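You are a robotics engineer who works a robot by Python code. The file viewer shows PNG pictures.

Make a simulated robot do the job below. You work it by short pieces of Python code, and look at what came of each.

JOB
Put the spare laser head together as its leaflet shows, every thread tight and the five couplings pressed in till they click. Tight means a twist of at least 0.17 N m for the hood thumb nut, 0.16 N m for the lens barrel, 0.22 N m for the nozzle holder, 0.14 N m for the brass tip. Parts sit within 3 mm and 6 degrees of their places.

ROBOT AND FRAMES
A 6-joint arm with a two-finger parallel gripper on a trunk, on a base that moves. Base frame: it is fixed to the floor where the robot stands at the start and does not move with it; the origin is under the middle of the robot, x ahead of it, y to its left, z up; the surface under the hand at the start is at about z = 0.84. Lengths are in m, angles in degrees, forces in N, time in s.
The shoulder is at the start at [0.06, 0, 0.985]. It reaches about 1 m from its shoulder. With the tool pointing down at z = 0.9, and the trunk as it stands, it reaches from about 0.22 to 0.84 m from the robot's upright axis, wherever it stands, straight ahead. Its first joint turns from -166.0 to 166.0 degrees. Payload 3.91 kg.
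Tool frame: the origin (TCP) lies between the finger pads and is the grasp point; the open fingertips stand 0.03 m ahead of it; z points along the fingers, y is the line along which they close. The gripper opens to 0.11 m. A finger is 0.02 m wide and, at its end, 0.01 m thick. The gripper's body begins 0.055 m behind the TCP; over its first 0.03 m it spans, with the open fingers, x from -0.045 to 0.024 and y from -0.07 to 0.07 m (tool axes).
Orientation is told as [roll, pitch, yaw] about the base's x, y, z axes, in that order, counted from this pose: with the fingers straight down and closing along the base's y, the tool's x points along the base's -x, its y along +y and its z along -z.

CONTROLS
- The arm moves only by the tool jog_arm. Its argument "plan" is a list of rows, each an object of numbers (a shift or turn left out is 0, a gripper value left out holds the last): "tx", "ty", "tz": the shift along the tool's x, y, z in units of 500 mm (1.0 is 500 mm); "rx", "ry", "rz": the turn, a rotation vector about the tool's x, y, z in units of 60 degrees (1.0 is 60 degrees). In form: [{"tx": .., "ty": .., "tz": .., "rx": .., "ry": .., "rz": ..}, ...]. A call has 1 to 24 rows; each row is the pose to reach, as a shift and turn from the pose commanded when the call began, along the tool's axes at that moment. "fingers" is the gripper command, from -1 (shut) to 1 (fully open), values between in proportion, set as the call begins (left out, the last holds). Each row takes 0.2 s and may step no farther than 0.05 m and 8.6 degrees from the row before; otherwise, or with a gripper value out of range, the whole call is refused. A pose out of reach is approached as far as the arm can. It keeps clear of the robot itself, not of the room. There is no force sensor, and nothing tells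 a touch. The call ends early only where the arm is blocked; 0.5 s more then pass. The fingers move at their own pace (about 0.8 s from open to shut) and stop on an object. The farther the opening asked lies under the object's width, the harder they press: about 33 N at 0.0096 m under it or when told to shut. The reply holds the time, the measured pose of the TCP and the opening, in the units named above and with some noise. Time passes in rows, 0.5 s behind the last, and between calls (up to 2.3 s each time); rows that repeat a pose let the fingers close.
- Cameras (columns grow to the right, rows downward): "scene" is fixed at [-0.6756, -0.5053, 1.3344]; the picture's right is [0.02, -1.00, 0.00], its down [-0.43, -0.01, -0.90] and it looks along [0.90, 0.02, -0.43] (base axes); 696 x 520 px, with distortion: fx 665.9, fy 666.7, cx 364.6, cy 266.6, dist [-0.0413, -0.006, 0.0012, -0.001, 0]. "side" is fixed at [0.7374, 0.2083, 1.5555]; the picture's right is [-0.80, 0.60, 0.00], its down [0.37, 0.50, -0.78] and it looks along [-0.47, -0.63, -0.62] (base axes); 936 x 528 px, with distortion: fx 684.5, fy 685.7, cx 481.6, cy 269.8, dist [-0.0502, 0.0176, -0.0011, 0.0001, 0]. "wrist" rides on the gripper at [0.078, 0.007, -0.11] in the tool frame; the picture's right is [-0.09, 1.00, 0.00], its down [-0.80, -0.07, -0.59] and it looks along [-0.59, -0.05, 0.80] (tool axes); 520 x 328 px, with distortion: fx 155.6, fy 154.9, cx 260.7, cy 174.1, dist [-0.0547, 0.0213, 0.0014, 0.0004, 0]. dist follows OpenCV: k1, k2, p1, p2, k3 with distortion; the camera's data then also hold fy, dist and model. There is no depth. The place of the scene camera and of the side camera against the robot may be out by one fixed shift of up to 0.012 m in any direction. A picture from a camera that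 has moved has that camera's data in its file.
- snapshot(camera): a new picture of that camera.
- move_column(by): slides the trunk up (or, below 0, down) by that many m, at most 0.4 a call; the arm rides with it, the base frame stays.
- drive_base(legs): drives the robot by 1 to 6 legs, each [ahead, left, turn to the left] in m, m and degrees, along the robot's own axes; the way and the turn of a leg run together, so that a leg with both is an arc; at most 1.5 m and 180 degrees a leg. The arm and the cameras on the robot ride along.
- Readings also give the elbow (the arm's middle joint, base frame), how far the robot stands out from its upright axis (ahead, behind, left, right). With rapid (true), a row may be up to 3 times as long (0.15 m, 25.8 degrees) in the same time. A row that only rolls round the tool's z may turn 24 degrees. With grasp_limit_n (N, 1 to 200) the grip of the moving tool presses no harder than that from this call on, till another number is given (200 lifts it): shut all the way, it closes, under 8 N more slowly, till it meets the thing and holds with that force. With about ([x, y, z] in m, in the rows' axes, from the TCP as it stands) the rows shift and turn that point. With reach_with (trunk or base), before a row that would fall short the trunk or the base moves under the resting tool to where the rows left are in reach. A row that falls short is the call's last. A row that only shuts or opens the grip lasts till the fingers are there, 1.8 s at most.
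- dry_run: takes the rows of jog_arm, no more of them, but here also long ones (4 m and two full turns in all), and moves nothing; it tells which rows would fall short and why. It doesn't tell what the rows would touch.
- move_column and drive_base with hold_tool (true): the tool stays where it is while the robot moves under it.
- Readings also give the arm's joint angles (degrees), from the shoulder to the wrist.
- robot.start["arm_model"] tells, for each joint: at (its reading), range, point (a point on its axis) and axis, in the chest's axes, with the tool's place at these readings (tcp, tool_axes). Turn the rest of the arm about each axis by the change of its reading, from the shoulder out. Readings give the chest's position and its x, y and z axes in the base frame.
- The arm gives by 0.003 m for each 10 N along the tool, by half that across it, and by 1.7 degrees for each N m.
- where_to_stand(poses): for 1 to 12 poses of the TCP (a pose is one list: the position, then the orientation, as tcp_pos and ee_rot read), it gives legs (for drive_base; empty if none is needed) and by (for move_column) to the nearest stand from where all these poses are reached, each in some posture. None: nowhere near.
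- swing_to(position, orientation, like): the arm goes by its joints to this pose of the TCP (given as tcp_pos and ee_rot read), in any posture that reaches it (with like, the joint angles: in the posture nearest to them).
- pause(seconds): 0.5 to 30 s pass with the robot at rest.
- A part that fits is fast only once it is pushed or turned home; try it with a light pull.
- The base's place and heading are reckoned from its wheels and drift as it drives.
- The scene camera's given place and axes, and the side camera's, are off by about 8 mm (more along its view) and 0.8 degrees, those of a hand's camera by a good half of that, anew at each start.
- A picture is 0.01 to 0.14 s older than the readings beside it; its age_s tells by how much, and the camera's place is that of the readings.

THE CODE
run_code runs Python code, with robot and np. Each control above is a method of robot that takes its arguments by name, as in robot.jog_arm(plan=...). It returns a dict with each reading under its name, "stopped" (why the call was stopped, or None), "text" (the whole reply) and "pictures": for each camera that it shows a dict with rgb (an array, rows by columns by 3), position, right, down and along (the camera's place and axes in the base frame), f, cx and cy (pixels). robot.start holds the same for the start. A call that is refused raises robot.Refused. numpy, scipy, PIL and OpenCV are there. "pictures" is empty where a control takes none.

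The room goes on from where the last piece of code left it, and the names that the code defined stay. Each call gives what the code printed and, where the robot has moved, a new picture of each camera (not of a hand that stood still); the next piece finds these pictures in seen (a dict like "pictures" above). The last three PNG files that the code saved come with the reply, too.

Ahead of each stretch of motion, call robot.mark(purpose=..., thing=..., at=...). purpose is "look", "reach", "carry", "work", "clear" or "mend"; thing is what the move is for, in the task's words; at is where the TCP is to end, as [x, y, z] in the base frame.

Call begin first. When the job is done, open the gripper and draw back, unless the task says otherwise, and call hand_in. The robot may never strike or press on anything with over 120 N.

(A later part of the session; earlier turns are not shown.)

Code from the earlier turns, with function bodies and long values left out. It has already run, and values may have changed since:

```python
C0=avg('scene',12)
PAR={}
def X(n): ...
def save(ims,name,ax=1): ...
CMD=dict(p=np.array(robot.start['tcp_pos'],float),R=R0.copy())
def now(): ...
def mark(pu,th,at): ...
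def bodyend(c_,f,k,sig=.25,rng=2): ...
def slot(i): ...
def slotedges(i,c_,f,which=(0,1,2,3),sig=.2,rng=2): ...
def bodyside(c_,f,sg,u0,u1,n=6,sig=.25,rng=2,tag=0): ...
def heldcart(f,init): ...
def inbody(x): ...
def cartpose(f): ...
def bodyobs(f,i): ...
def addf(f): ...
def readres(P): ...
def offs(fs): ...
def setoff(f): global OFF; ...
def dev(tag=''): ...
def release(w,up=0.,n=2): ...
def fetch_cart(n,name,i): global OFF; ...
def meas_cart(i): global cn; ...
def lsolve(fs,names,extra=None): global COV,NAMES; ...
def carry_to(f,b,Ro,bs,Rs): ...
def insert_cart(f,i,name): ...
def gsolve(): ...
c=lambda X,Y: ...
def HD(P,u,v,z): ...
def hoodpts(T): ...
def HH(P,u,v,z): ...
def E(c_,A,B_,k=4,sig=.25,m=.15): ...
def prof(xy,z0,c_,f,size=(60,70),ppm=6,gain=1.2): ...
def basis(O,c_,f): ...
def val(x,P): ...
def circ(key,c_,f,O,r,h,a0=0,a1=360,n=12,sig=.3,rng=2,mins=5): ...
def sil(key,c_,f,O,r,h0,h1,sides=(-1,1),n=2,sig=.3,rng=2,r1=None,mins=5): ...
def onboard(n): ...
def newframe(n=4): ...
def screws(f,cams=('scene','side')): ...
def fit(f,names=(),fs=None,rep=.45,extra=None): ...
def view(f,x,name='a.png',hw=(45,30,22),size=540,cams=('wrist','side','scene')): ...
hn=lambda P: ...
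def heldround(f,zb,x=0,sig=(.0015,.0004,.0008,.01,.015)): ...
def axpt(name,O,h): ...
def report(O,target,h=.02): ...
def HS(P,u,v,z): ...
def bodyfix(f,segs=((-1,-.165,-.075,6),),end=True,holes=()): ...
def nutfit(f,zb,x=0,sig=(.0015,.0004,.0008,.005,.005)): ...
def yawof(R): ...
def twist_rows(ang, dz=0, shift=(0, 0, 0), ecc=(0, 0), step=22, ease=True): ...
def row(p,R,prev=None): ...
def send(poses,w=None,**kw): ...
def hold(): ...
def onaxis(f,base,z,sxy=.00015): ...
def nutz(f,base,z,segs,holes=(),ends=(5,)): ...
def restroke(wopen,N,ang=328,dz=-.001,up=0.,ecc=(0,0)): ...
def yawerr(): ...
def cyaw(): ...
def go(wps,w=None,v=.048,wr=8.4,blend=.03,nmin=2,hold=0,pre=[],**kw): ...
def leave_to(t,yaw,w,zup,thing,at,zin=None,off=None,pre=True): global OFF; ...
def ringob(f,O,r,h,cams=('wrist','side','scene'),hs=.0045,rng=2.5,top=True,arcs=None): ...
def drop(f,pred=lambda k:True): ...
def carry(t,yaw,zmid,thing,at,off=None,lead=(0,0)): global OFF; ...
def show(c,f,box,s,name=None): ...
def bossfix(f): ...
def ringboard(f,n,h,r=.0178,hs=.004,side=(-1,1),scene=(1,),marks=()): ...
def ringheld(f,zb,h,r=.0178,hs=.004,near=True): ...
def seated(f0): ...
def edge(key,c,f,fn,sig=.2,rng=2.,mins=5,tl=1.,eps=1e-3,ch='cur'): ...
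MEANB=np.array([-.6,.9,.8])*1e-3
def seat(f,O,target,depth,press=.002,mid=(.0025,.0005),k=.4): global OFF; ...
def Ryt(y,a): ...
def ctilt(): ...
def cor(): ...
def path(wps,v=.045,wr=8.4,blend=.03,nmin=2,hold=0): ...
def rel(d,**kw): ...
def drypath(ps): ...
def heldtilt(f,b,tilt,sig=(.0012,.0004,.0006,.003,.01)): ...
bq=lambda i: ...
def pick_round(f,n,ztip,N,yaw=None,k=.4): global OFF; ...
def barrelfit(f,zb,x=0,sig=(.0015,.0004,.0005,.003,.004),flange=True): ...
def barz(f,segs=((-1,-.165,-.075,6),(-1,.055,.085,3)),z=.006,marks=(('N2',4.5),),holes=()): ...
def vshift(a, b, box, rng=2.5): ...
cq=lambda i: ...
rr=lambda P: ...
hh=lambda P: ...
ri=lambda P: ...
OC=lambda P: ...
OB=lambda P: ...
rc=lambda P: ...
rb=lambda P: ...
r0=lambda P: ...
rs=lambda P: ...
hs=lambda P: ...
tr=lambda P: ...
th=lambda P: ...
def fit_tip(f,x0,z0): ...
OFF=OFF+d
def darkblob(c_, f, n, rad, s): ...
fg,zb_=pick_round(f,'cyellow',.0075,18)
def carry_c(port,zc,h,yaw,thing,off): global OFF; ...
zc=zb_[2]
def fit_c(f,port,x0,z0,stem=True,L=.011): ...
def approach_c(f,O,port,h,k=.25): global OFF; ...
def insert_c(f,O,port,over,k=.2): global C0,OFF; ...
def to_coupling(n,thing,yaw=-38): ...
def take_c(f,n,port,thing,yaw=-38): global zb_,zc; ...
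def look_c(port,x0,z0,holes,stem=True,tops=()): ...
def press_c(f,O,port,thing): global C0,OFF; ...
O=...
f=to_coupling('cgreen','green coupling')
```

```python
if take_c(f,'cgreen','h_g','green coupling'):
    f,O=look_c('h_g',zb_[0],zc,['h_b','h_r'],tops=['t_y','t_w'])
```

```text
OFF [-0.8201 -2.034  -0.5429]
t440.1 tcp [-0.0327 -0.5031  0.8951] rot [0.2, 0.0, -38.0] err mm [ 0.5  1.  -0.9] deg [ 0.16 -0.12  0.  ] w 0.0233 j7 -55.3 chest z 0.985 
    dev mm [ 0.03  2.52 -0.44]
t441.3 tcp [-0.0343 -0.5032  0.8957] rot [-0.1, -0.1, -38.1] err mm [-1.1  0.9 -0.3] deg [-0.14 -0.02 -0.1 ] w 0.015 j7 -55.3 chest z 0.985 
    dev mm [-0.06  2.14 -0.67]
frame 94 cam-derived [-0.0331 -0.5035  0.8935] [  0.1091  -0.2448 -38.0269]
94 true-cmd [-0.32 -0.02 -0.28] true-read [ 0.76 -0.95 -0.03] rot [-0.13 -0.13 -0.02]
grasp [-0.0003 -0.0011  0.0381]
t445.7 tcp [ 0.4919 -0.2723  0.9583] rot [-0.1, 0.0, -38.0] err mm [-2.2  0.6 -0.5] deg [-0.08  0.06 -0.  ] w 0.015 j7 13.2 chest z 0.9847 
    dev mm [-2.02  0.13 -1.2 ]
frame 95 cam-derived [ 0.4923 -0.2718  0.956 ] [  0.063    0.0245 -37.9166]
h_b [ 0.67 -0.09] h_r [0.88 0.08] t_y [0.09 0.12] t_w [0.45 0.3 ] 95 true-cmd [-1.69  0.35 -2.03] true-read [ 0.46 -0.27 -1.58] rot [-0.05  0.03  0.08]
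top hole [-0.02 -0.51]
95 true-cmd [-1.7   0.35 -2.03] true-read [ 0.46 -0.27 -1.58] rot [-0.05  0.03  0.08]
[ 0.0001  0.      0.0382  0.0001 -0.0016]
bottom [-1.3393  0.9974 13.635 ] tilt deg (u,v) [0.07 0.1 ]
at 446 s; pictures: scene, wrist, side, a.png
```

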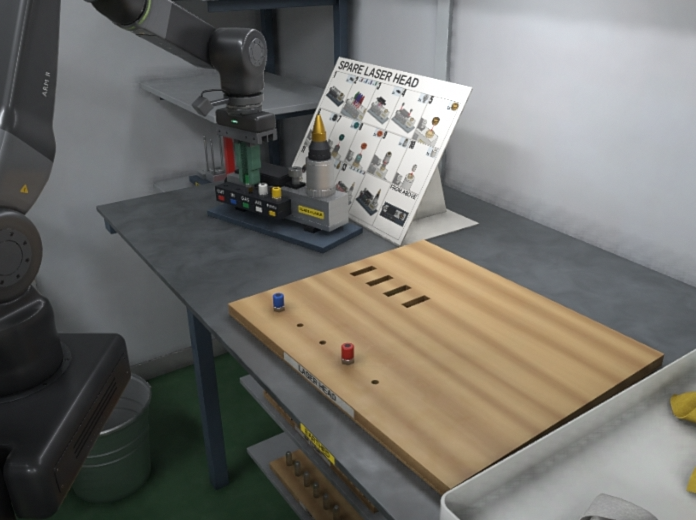

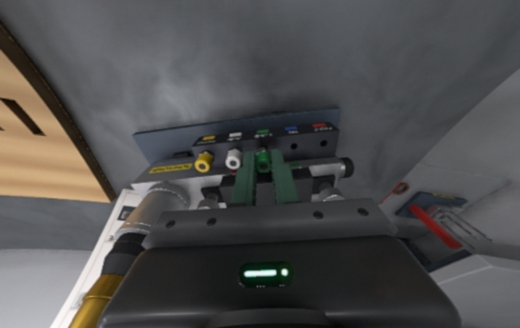

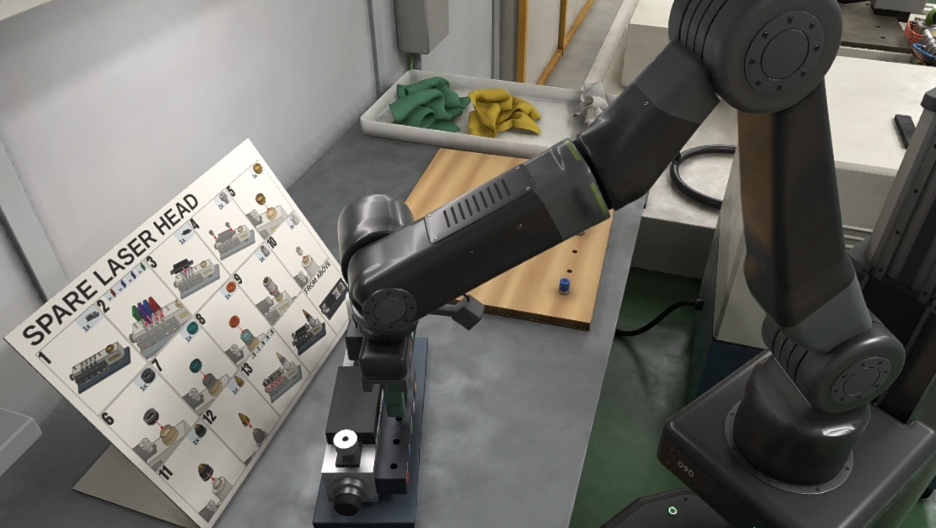

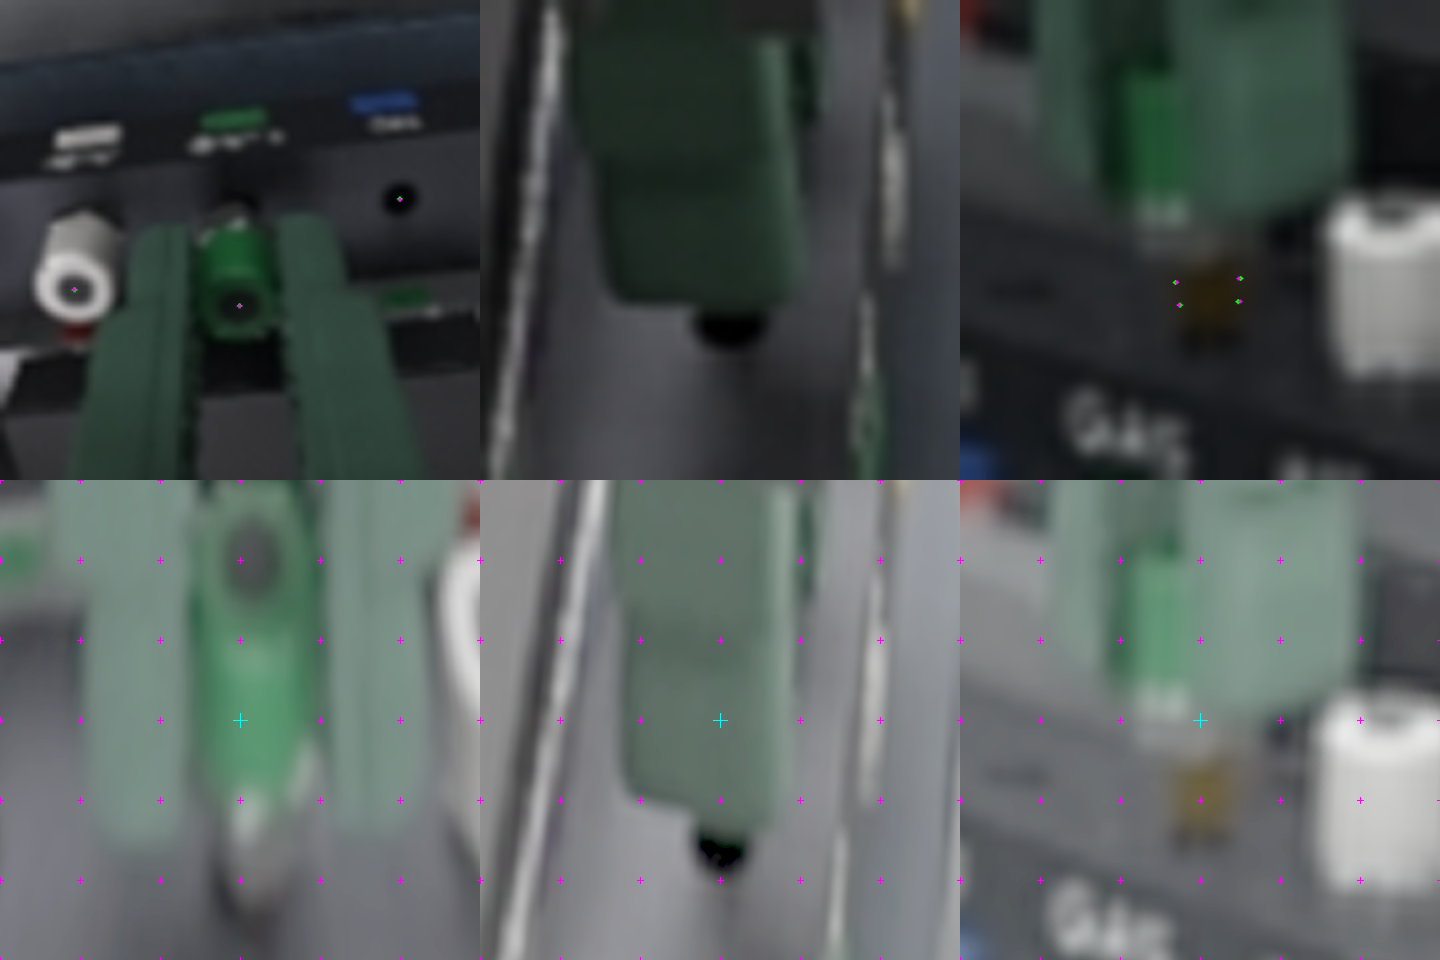

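```python
def finish_c(f,O,port,thing,holes,tops):
    x0,z0=PAR['hr%d'%f][0],PAR['hr%d'%f][2]
    o,ax=O(PAR); e=np.linalg.norm((o-ax*.011-X(port))[:2])
    if e>.0009:
        approach_c(f,O,port,.0015,k=.25)
        f,O=look_c(port,x0,z0,holes,tops=tops); o,ax=O(PAR); e=np.linalg.norm((o-ax*.011-X(port))[:2])
        if e>.0012: print('still off',e); return f,O
    if press_c(f,O,port,thing):
        f,O=look_c(port,x0,z0,holes,stem=False,tops=tops)
    return f,O
f,O=finish_c(f,O,'h_g','green coupling',['h_b','h_r'],['t_y','t_w'])
```

```text
OFF [-1.6952  0.3509 -2.0321]
t446.4 tcp [ 0.4935 -0.2719  0.9557] rot [-0.1, 0.0, -38.0] err mm [-1.9  0.6 -1.2] deg [-0.08  0.06 -0.  ] w 0.015 j7 13.3 chest z 0.9847 
    dev mm [-0.21  0.53 -0.41]
frame 96 cam-derived [ 0.4945 -0.2715  0.9544] [  0.0057   0.0773 -37.9619]
h_b [ 0.26 -0.37] h_r [ 0.38 -0.19] t_y [-0.14 -0.13] t_w [ 0.19 -0.09] 96 true-cmd [-1.38  0.39 -1.97] true-read [ 0.48 -0.25 -0.75] rot [-0.04  0.08  0.06]
top hole [-0.07 -0.05]
96 true-cmd [-1.38  0.39 -1.97] true-read [ 0.48 -0.25 -0.75] rot [-0.04  0.08  0.06]
[ 0.0002 -0.      0.0382 -0.0007  0.0003]
bottom [-0.1086  0.0372 11.8626] tilt deg (u,v) [ 0.04 -0.05]
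OFF [-1.3849  0.3902 -1.9653]
t447.6 tcp [ 0.494  -0.271   0.9511] rot [0.0, -0.1, -38.1] err mm [-1.3  1.6  1.5] deg [-0.06 -0.08 -0.1 ] w 0.0147 j7 13.3 chest z 0.9848 
    dev mm [-0.3   1.18  3.44]
t449.1 tcp [ 0.495  -0.2713  0.9428] rot [-0.1, -0.2, -38.0] err mm [-0.3  1.3 -3.2] deg [-0.2 -0.1 -0. ] w 0.0147 j7 13.5 chest z 0.9844 
    dev mm [-0.09  0.8  -0.96]
frame 97 cam-derived [ 0.4935 -0.2716  0.9431] [ -0.0993   0.114  -38.0667]
h_b [ 0.05 -0.53] h_r [ 0.18 -0.37] t_y [-0.41  0.03] t_w [-0.24 -0.09] 97 true-cmd [-0.78  0.62 -3.28] true-read [-0.47 -0.66 -0.1 ] rot [-0.12  0.06 -0.02]
top hole [-0.44 -0.27]
97 true-cmd [-0.78  0.62 -3.28] true-read [-0.47 -0.66 -0.1 ] rot [-0.12  0.06 -0.02]
[ 0.0004 -0.0002  0.0383 -0.0036 -0.0013]
bottom [ 0.1522 -0.1469 -0.4564] tilt deg (u,v) [-0.07  0.1 ]
at 449 s; pictures: scene, wrist, side, a.png
```

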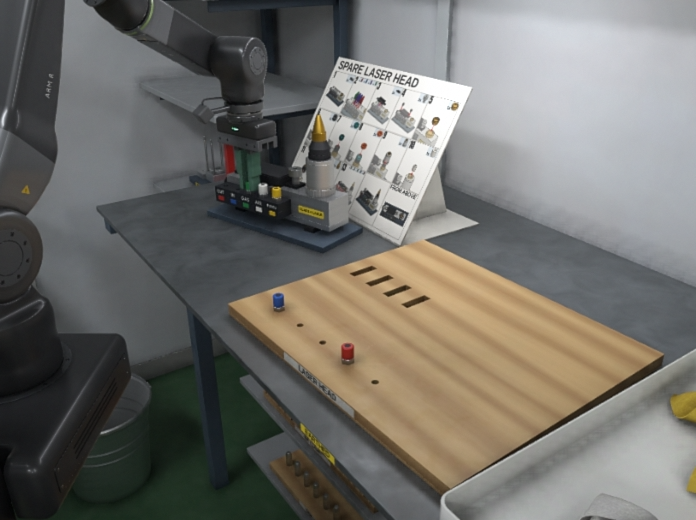

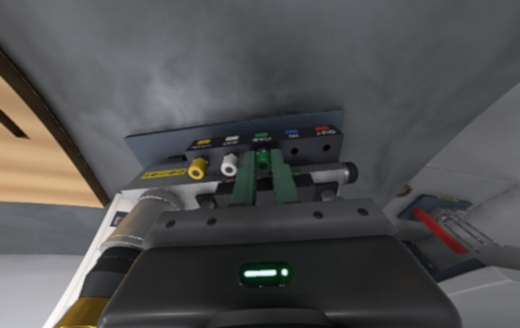

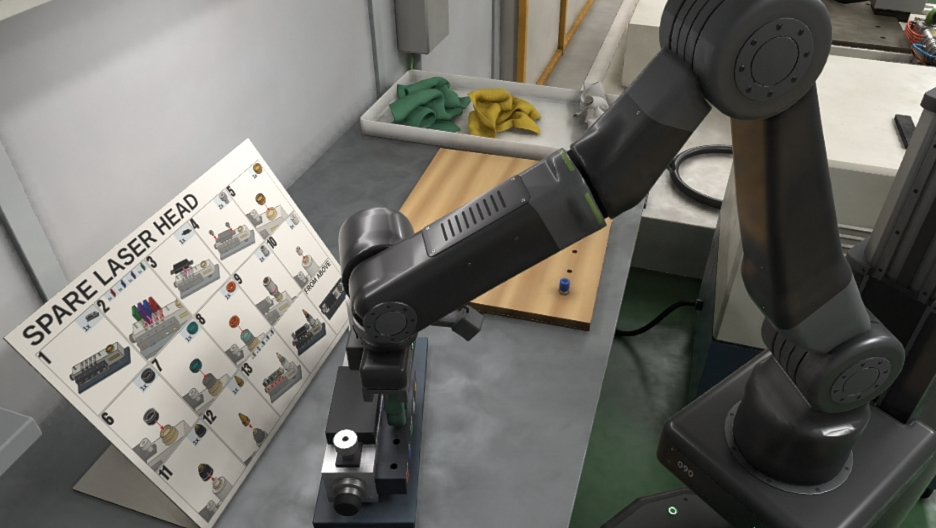

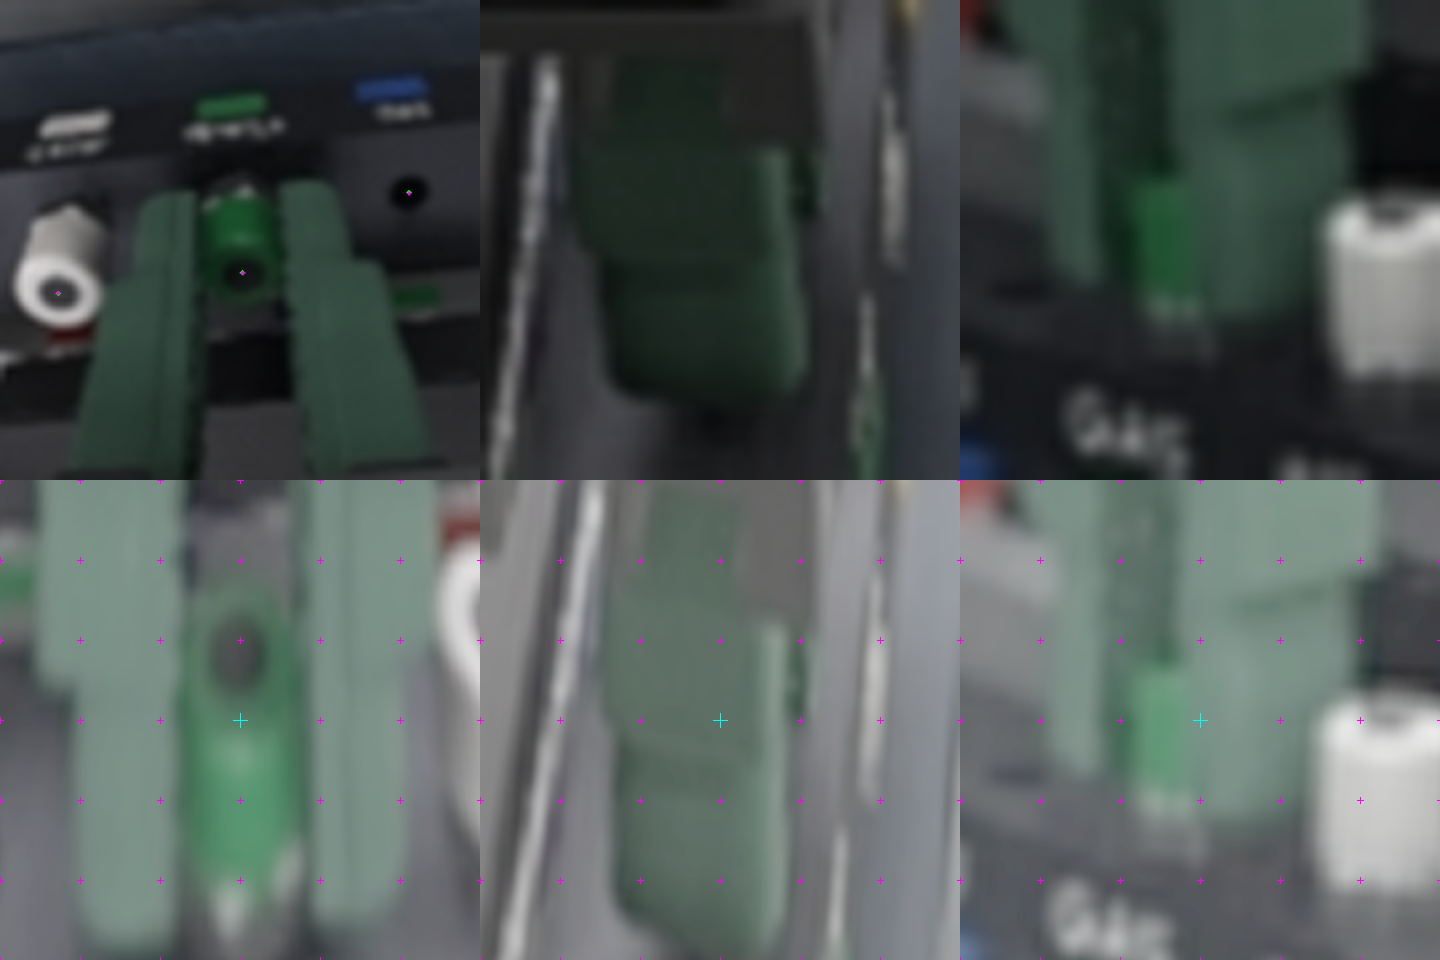

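```python
def press_c(f,O,port,thing):
    mark('work',thing,X(port)+[0,0,zc])
    global OFF,C0
    setoff(f); o,ax=O(PAR); d=.2*(MEANB-OFF)*[1,1,0]; OFF=OFF+d; tip=o-ax*.011
    C0=CMD['p']+(X(port)-tip)-d-[0,0,.011]; h0=CMD['p'][2]-C0[2]
    zo=OFF[2]+.0004   # keep the same force whatever the arm's own offset is
    send([(C0+[0,0,z],CMD['R']) for z in (h0-.0008,.0103,.0075+zo/2,.0045+zo)],0,grasp_limit_n=200); e=dev()
    if 4.5+zo*1e3+e[2]>9: print('stem did not enter'); return False
    send([(C0+[0,0,z+zo],CMD['R']) for z in (.001,-.002,-.0045,-.0068,-.0068,-.002,.0025)]); dev()
    return True
f=to_coupling('cblue','blue coupling')
save([prof(X('h_g'),.92,'scene',f,(70,60),8,2.0),prof(X('h_g'),.92,'side',f,(50,60),8,2.0)],'b.png')
```

```text
t453.1 tcp [ 0.1395 -0.3701  0.9147] rot [0.0, -0.2, -38.0] err mm [ 0.4 -0.6  0.1] deg [-0.12 -0.16  0.  ] w 0.0236 j7 -29.9 chest z 0.9857 
    dev mm [ 1.51 -0.84 -0.58]
frame 98 cam-derived [ 0.1399 -0.3694  0.9131] [  0.0923  -0.0021 -37.9743]
cblue [-0.21 -1.15] cred [ 0.64 -0.32]   out wrist cred [-0.8048 -0.4529]
98 true-cmd [ 0.38 -0.35 -0.07] true-read [ 0.01  0.23 -0.16] rot [-0.07 -0.07  0.01]
at 453 s; pictures: scene, wrist, side, a.png, b.png
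```

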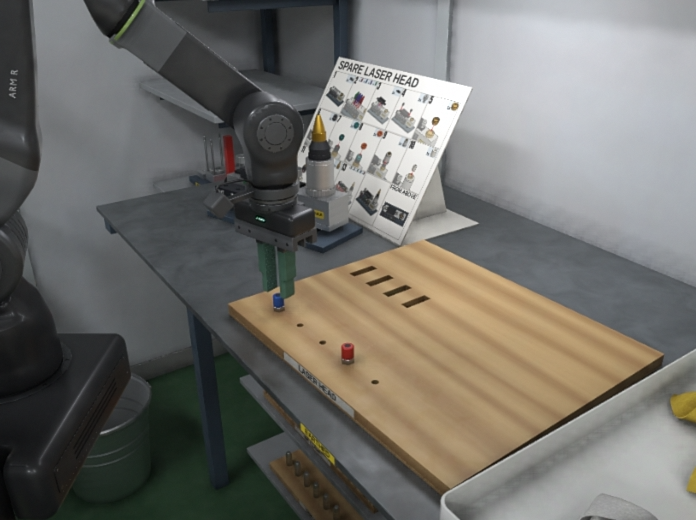

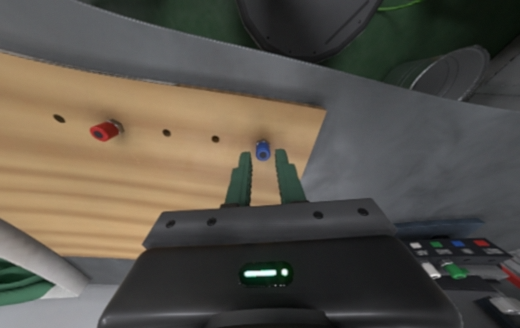

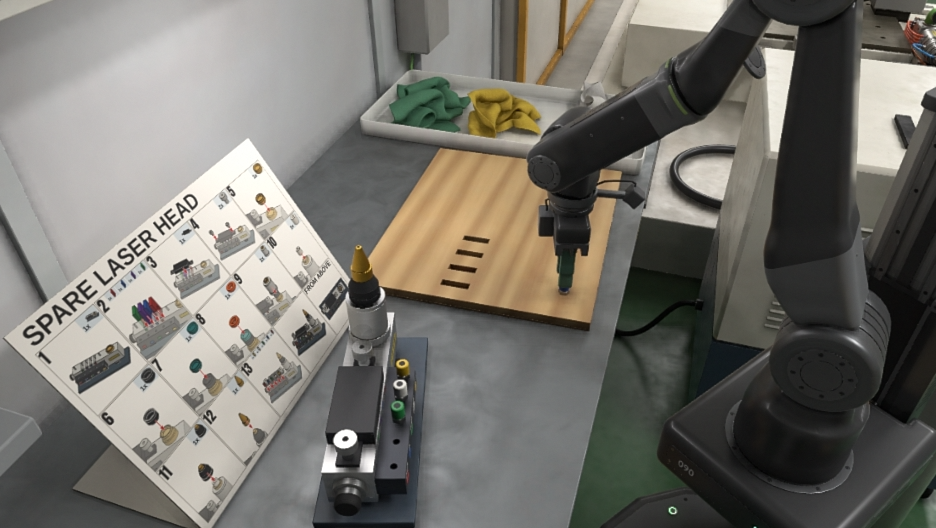

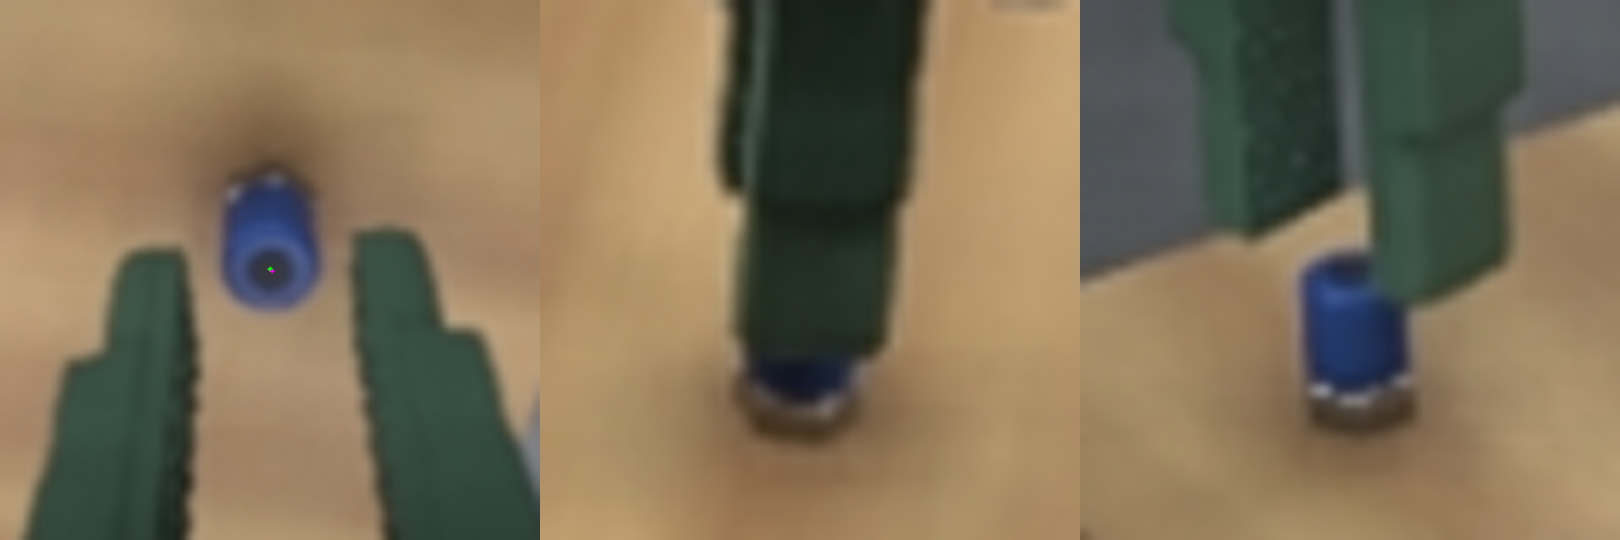

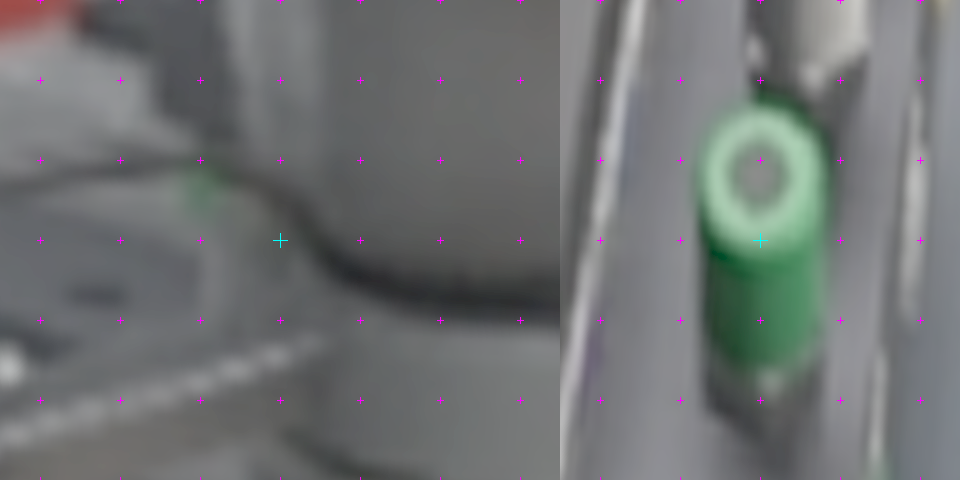

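```python
if take_c(f,'cblue','h_b','blue coupling'):
    f,O=look_c('h_b',zb_[0],zc,['h_r'],tops=['t_y','t_w','t_g'])
```

```text
OFF [ 0.3768 -0.3518 -0.0716]
t454.1 tcp [ 0.1382 -0.3668  0.8957] rot [0.0, -0.2, -38.0] err mm [0.4 1.9 0.2] deg [-0.12 -0.16  0.  ] w 0.0236 j7 -29.9 chest z 0.9857 
    dev mm [ 0.2   1.94 -0.15]
t455.1 tcp [ 0.138  -0.3666  0.896 ] rot [0.1, 0.1, -38.0] err mm [0.2 2.1 0.5] deg [ 0.14  0.02 -0.  ] w 0.0151 j7 -29.9 chest z 0.9857 
    dev mm [-0.25  1.79  0.5 ]
frame 99 cam-derived [ 0.1379 -0.3676  0.8956] [  0.1786   0.0892 -37.9549]
99 true-cmd [0.01 0.84 0.09] true-read [-0.23 -1.28 -0.43] rot [0.13 0.01 0.06]
grasp [-0.0007 -0.0006  0.038 ]
t458.8 tcp [ 0.5139 -0.2441  0.9593] rot [0.1, 0.1, -38.0] err mm [-0.2  1.2  0.7] deg [ 0.14  0.02 -0.  ] w 0.0151 j7 16.8 chest z 0.9854 
    dev mm [-0.21  0.33  0.49]
frame 100 cam-derived [ 0.5141 -0.2444  0.9581] [  0.227    0.1864 -38.0461]
h_r [ 0.35 -0.4 ] t_y [ 0.26 -0.67] t_w [ 0.46 -0.47] t_g [ 0.4  -0.26] 100 true-cmd [-0.32  0.56  0.27] true-read [-0.08 -0.66 -0.38] rot [0.18 0.04 0.01]
top hole [-0.29 -0.17]
100 true-cmd [-0.33  0.56  0.27] true-read [-0.08 -0.66 -0.38] rot [0.18 0.04 0.01]
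[-0.0005 -0.0001  0.038  -0.0026 -0.0005]
bottom [-0.4304 -0.5149 16.0478] tilt deg (u,v) [-0.27 -0.11]
at 459 s; pictures: scene, wrist, side, a.png
```

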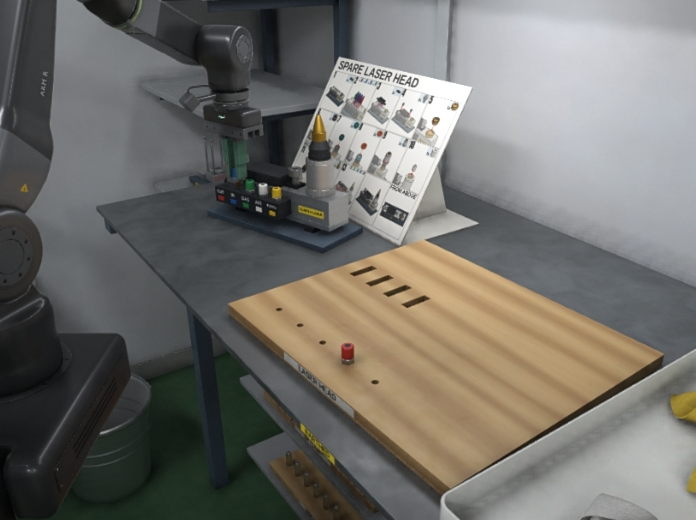

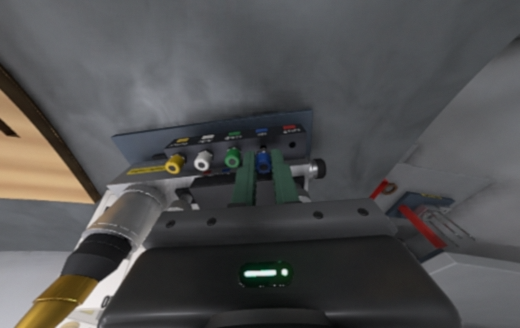

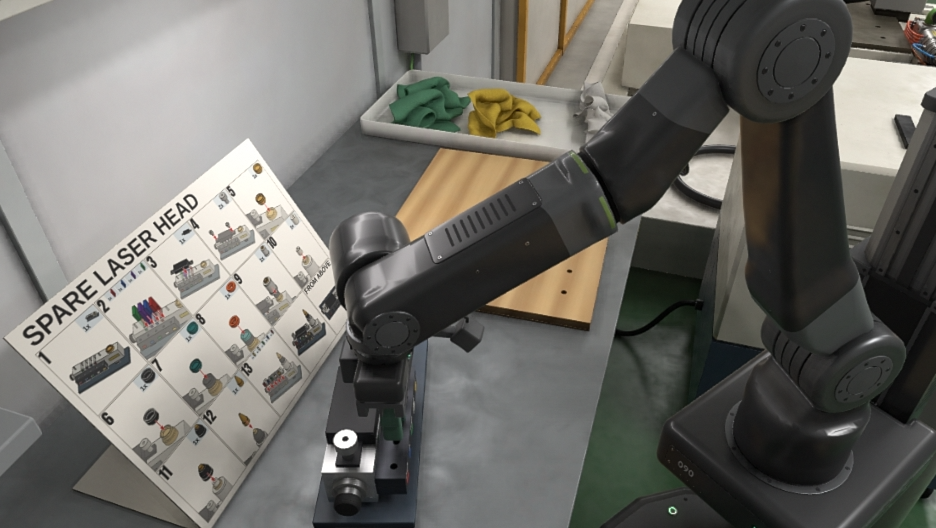

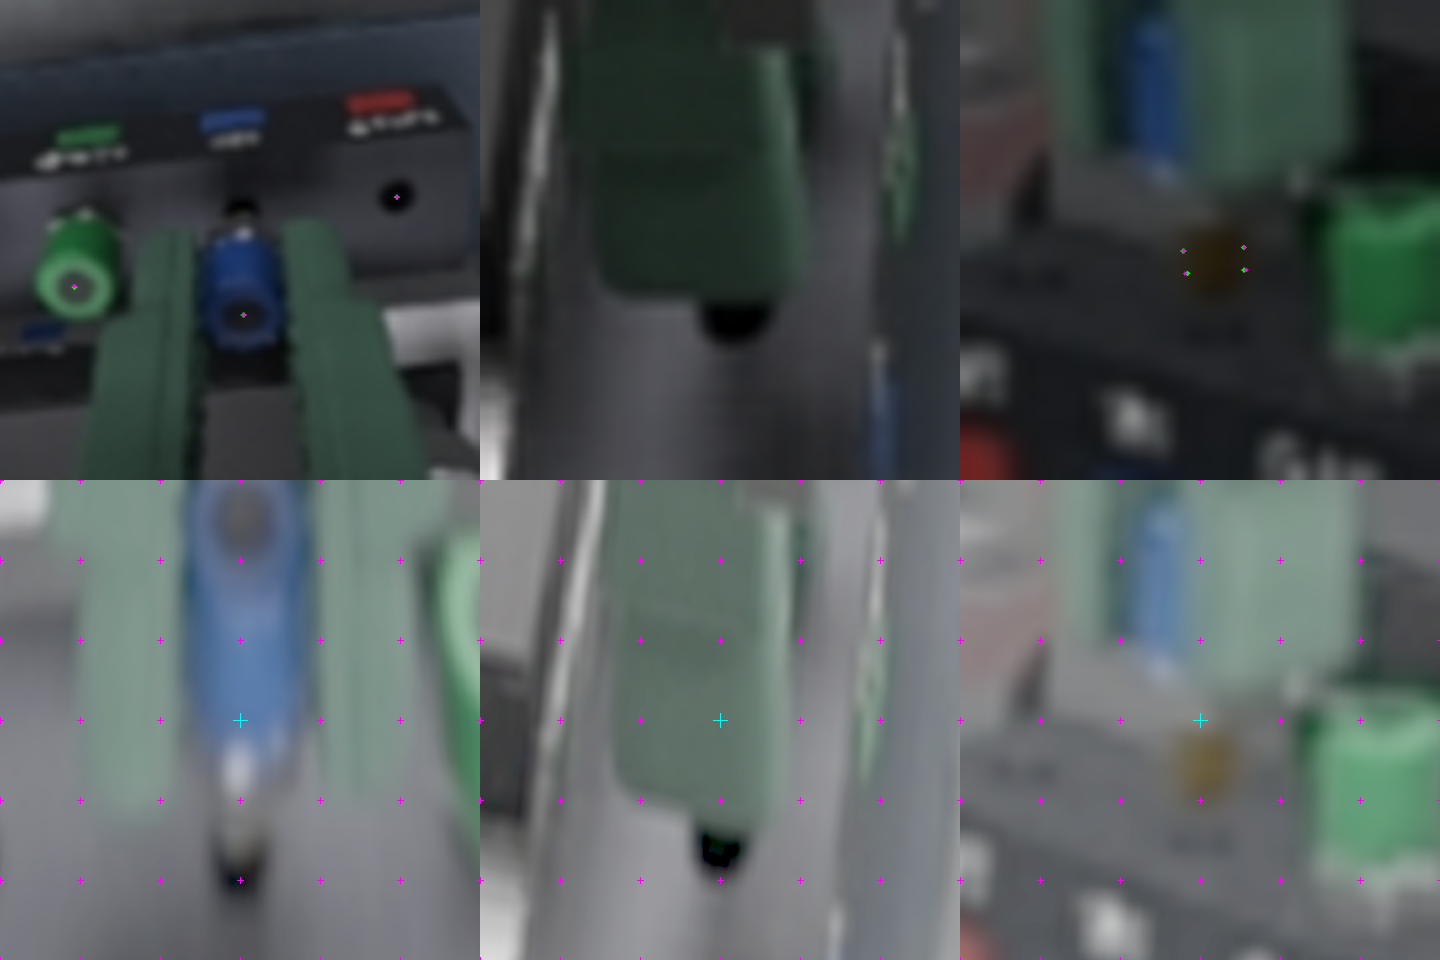

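```python
f,O=finish_c(f,O,'h_b','blue coupling',['h_r'],['t_y','t_w','t_g'])
```

```text
OFF [-0.3253  0.5588  0.2711]
t459.9 tcp [ 0.5148 -0.2436  0.9507] rot [0.1, 0.4, -38.0] err mm [0.8 1.2 2.9] deg [ 0.33  0.25 -0.  ] w 0.0145 j7 16.8 chest z 0.9855 
    dev mm [-0.41  0.22  2.52]
t461.5 tcp [ 0.5137 -0.2444  0.943 ] rot [0.0, 0.2, -38.1] err mm [-0.3  0.4 -2.8] deg [ 0.12  0.16 -0.1 ] w 0.0145 j7 17.1 chest z 0.9844 
    dev mm [-0.37  0.14 -3.67]
frame 101 cam-derived [ 0.5134 -0.244   0.9415] [  0.0427   0.2275 -37.9891]
h_r [-0.11  0.25] t_y [-0.84  0.69] t_w [-0.44  0.72] t_g [-0.95  0.66] 101 true-cmd [-0.27  0.7  -3.53] true-read [ 0.06  0.31 -0.76] rot [ 0.11  0.17 -0.01]
top hole [-0.37 -0.1 ]
101 true-cmd [-0.27  0.7  -3.53] true-read [ 0.06  0.31 -0.76] rot [ 0.11  0.17 -0.01]
[-0.0004 -0.0002  0.038  -0.0032 -0.0006]
bottom [-0.066   0.0846 -0.6538] tilt deg (u,v) [-0.16 -0.16]
at 462 s; pictures: scene, wrist, side, a.png
```

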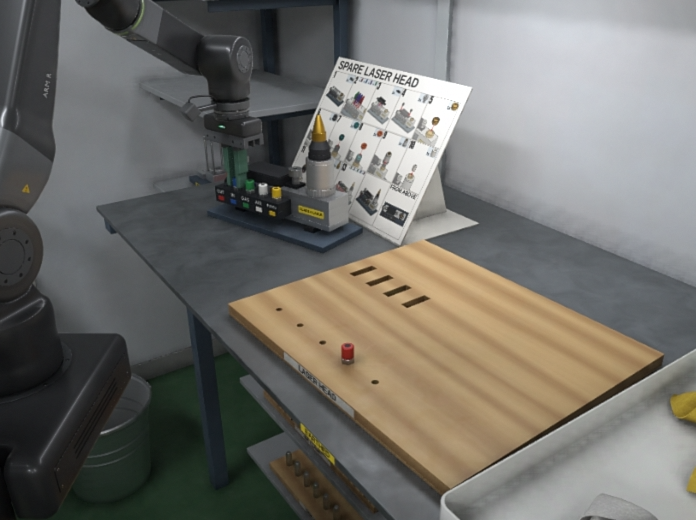

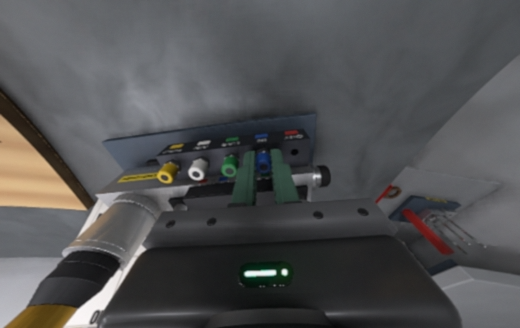

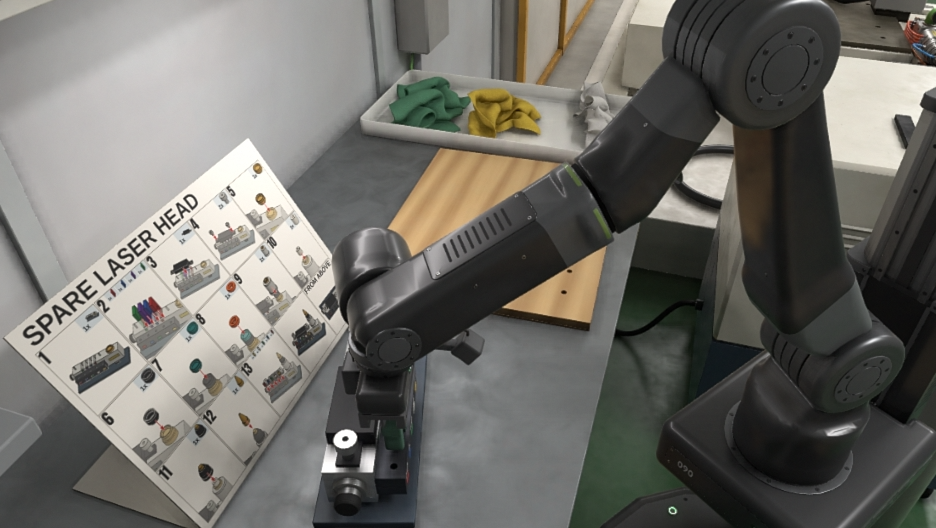

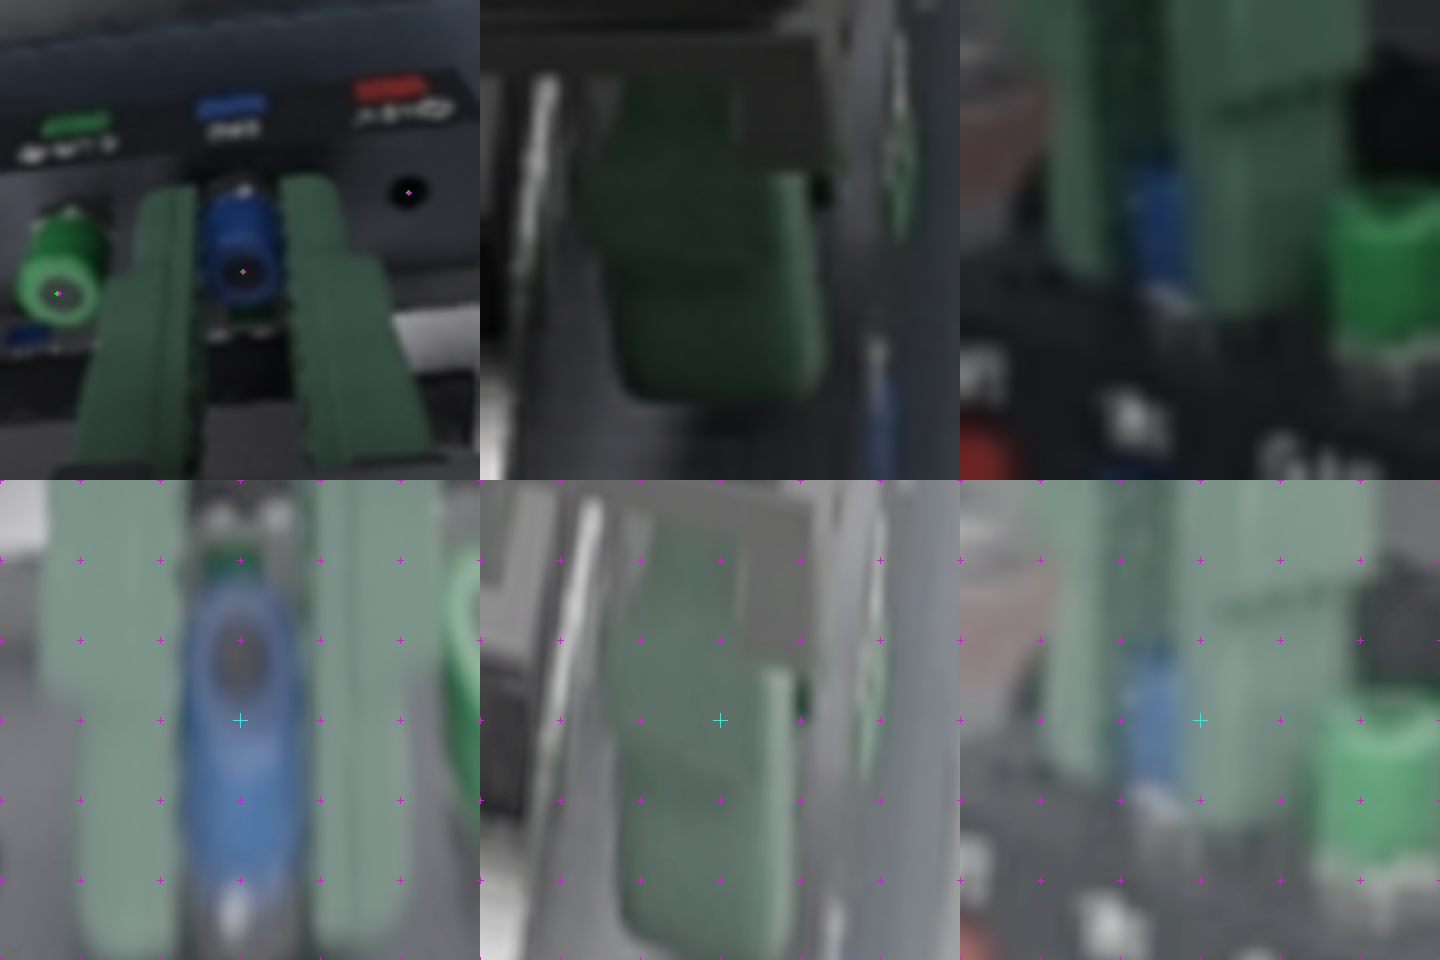

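```python
f=to_coupling('cred','red coupling')
save([prof(X('h_b'),.92,'scene',f,(70,60),8,2.0),prof(X('h_b'),.92,'side',f,(50,60),8,2.0)],'b.png')
```

```text
t466.2 tcp [ 0.0125 -0.4712  0.9128] rot [0.1, 0.2, -38.1] err mm [ 2.4  0.6 -1.8] deg [ 0.2  0.1 -0.1] w 0.0237 j7 -49.8 chest z 0.9846 
    dev mm [ 3.07  0.16 -2.17]
frame 102 cam-derived [ 0.0119 -0.4709  0.9118] [  0.1908   0.1886 -37.9514]
cred [-0.06 -0.96] 102 true-cmd [ 1.91  0.24 -1.91] true-read [-0.5  -0.38 -0.11] rot [0.17 0.08 0.02]
at 466 s; pictures: scene, wrist, side, a.png, b.png
```

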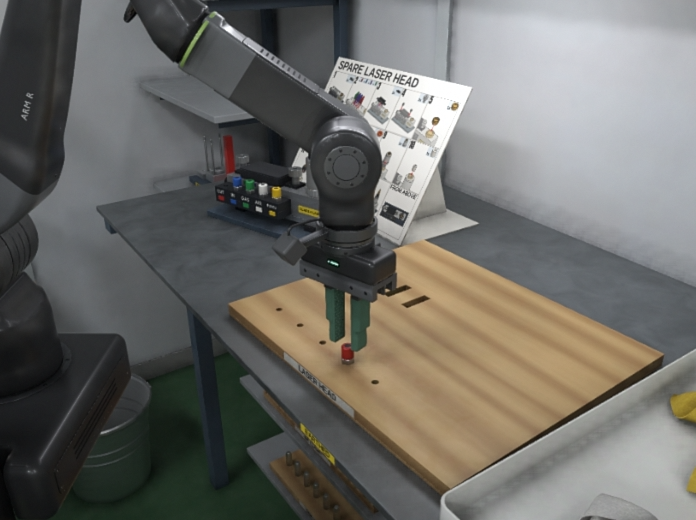

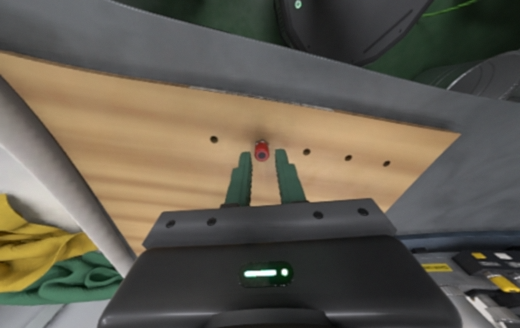

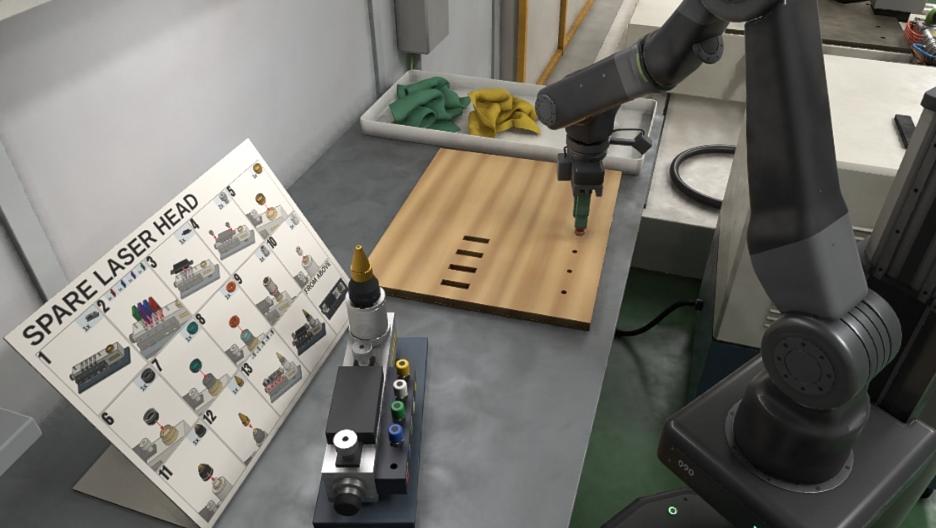

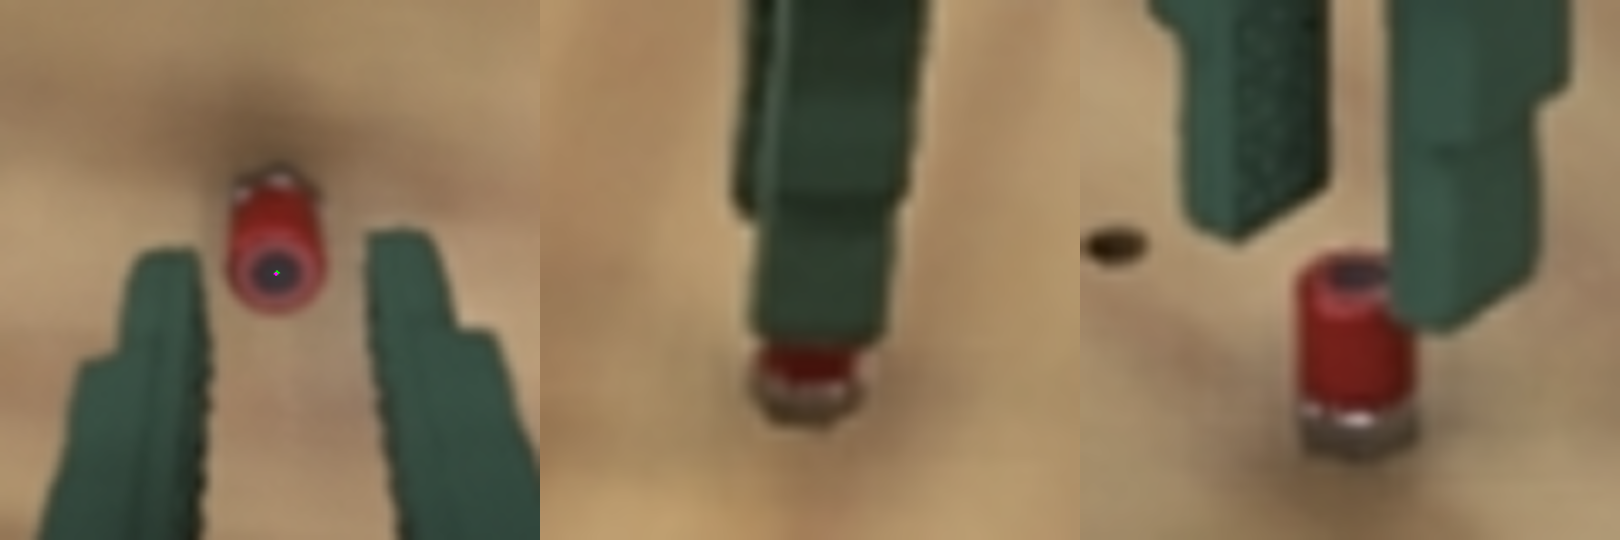

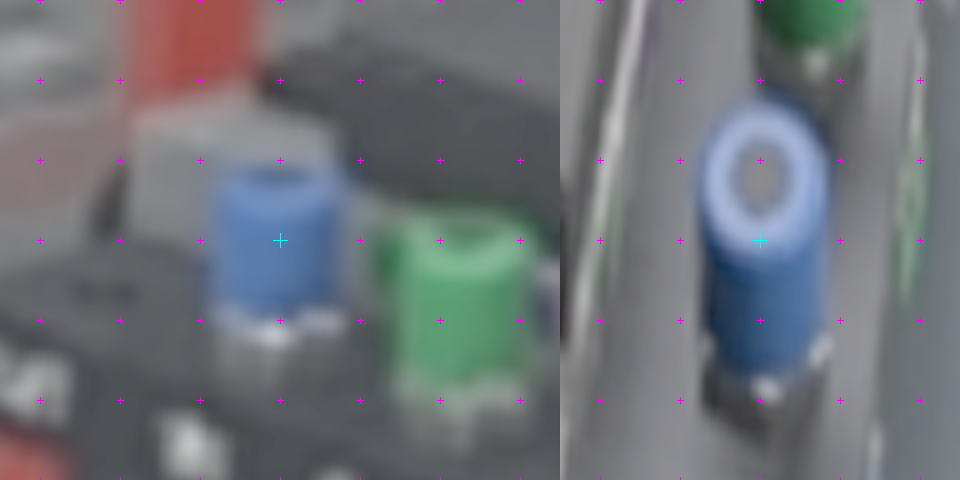

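```python
if take_c(f,'cred','h_r','red coupling'):
    f,O=look_c('h_r',zb_[0],zc,[],tops=['t_y','t_w','t_g','t_b'])
```

```text
OFF [ 1.9057  0.2376 -1.9149]
t467.1 tcp [ 0.0079 -0.471   0.8966] rot [0.1, 0.2, -38.1] err mm [ 0.3  0.4 -0.7] deg [ 0.2  0.1 -0.1] w 0.0237 j7 -50.3 chest z 0.9846 
    dev mm [-1.   -0.25  1.12]
t468.2 tcp [ 0.0082 -0.4705  0.8971] rot [0.1, 0.0, -38.0] err mm [ 0.6  0.9 -0.2] deg [ 0.08 -0.06 -0.  ] w 0.0149 j7 -50.7 chest z 0.9846 
    dev mm [-0.65  0.32  1.05]
frame 103 cam-derived [ 0.0088 -0.4712  0.8956] [  0.5249  -0.0836 -37.9025]
103 true-cmd [ 0.87  0.1  -0.43] true-read [ 0.32 -0.82 -0.21] rot [ 0.2  -0.22  0.09]
grasp [-0.0001  0.0003  0.0393]
t472.5 tcp [ 0.5363 -0.2181  0.9627] rot [0.0, 0.0, -37.9] err mm [ 2.3 -0.2  2.7] deg [0.  0.  0.1] w 0.0149 j7 20.6 chest z 0.9861 
    dev mm [ 1.67 -0.82  2.11]
frame 104 cam-derived [ 0.5352 -0.2178  0.9606] [  0.0622  -0.0239 -37.9376]
t_y [-0.72 -0.14] t_w [-0.31  0.01] t_g [-0.26  0.06] t_b [-0.35 -0.24] 104 true-cmd [1.36 0.21 0.92] true-read [-0.91  0.45 -1.81] rot [-0.01 -0.02  0.09]
top hole [-0.27 -0.19]
104 true-cmd [1.38 0.15 0.88] true-read [-0.89  0.39 -1.84] rot [-0.01 -0.02  0.09]
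[-0.0002 -0.0002  0.0396 -0.0008 -0.0061]
bottom [ 0.1179 -1.9739 16.3699] tilt deg (u,v) [-0.04  0.37]
at 473 s; pictures: scene, wrist, side, a.png
```

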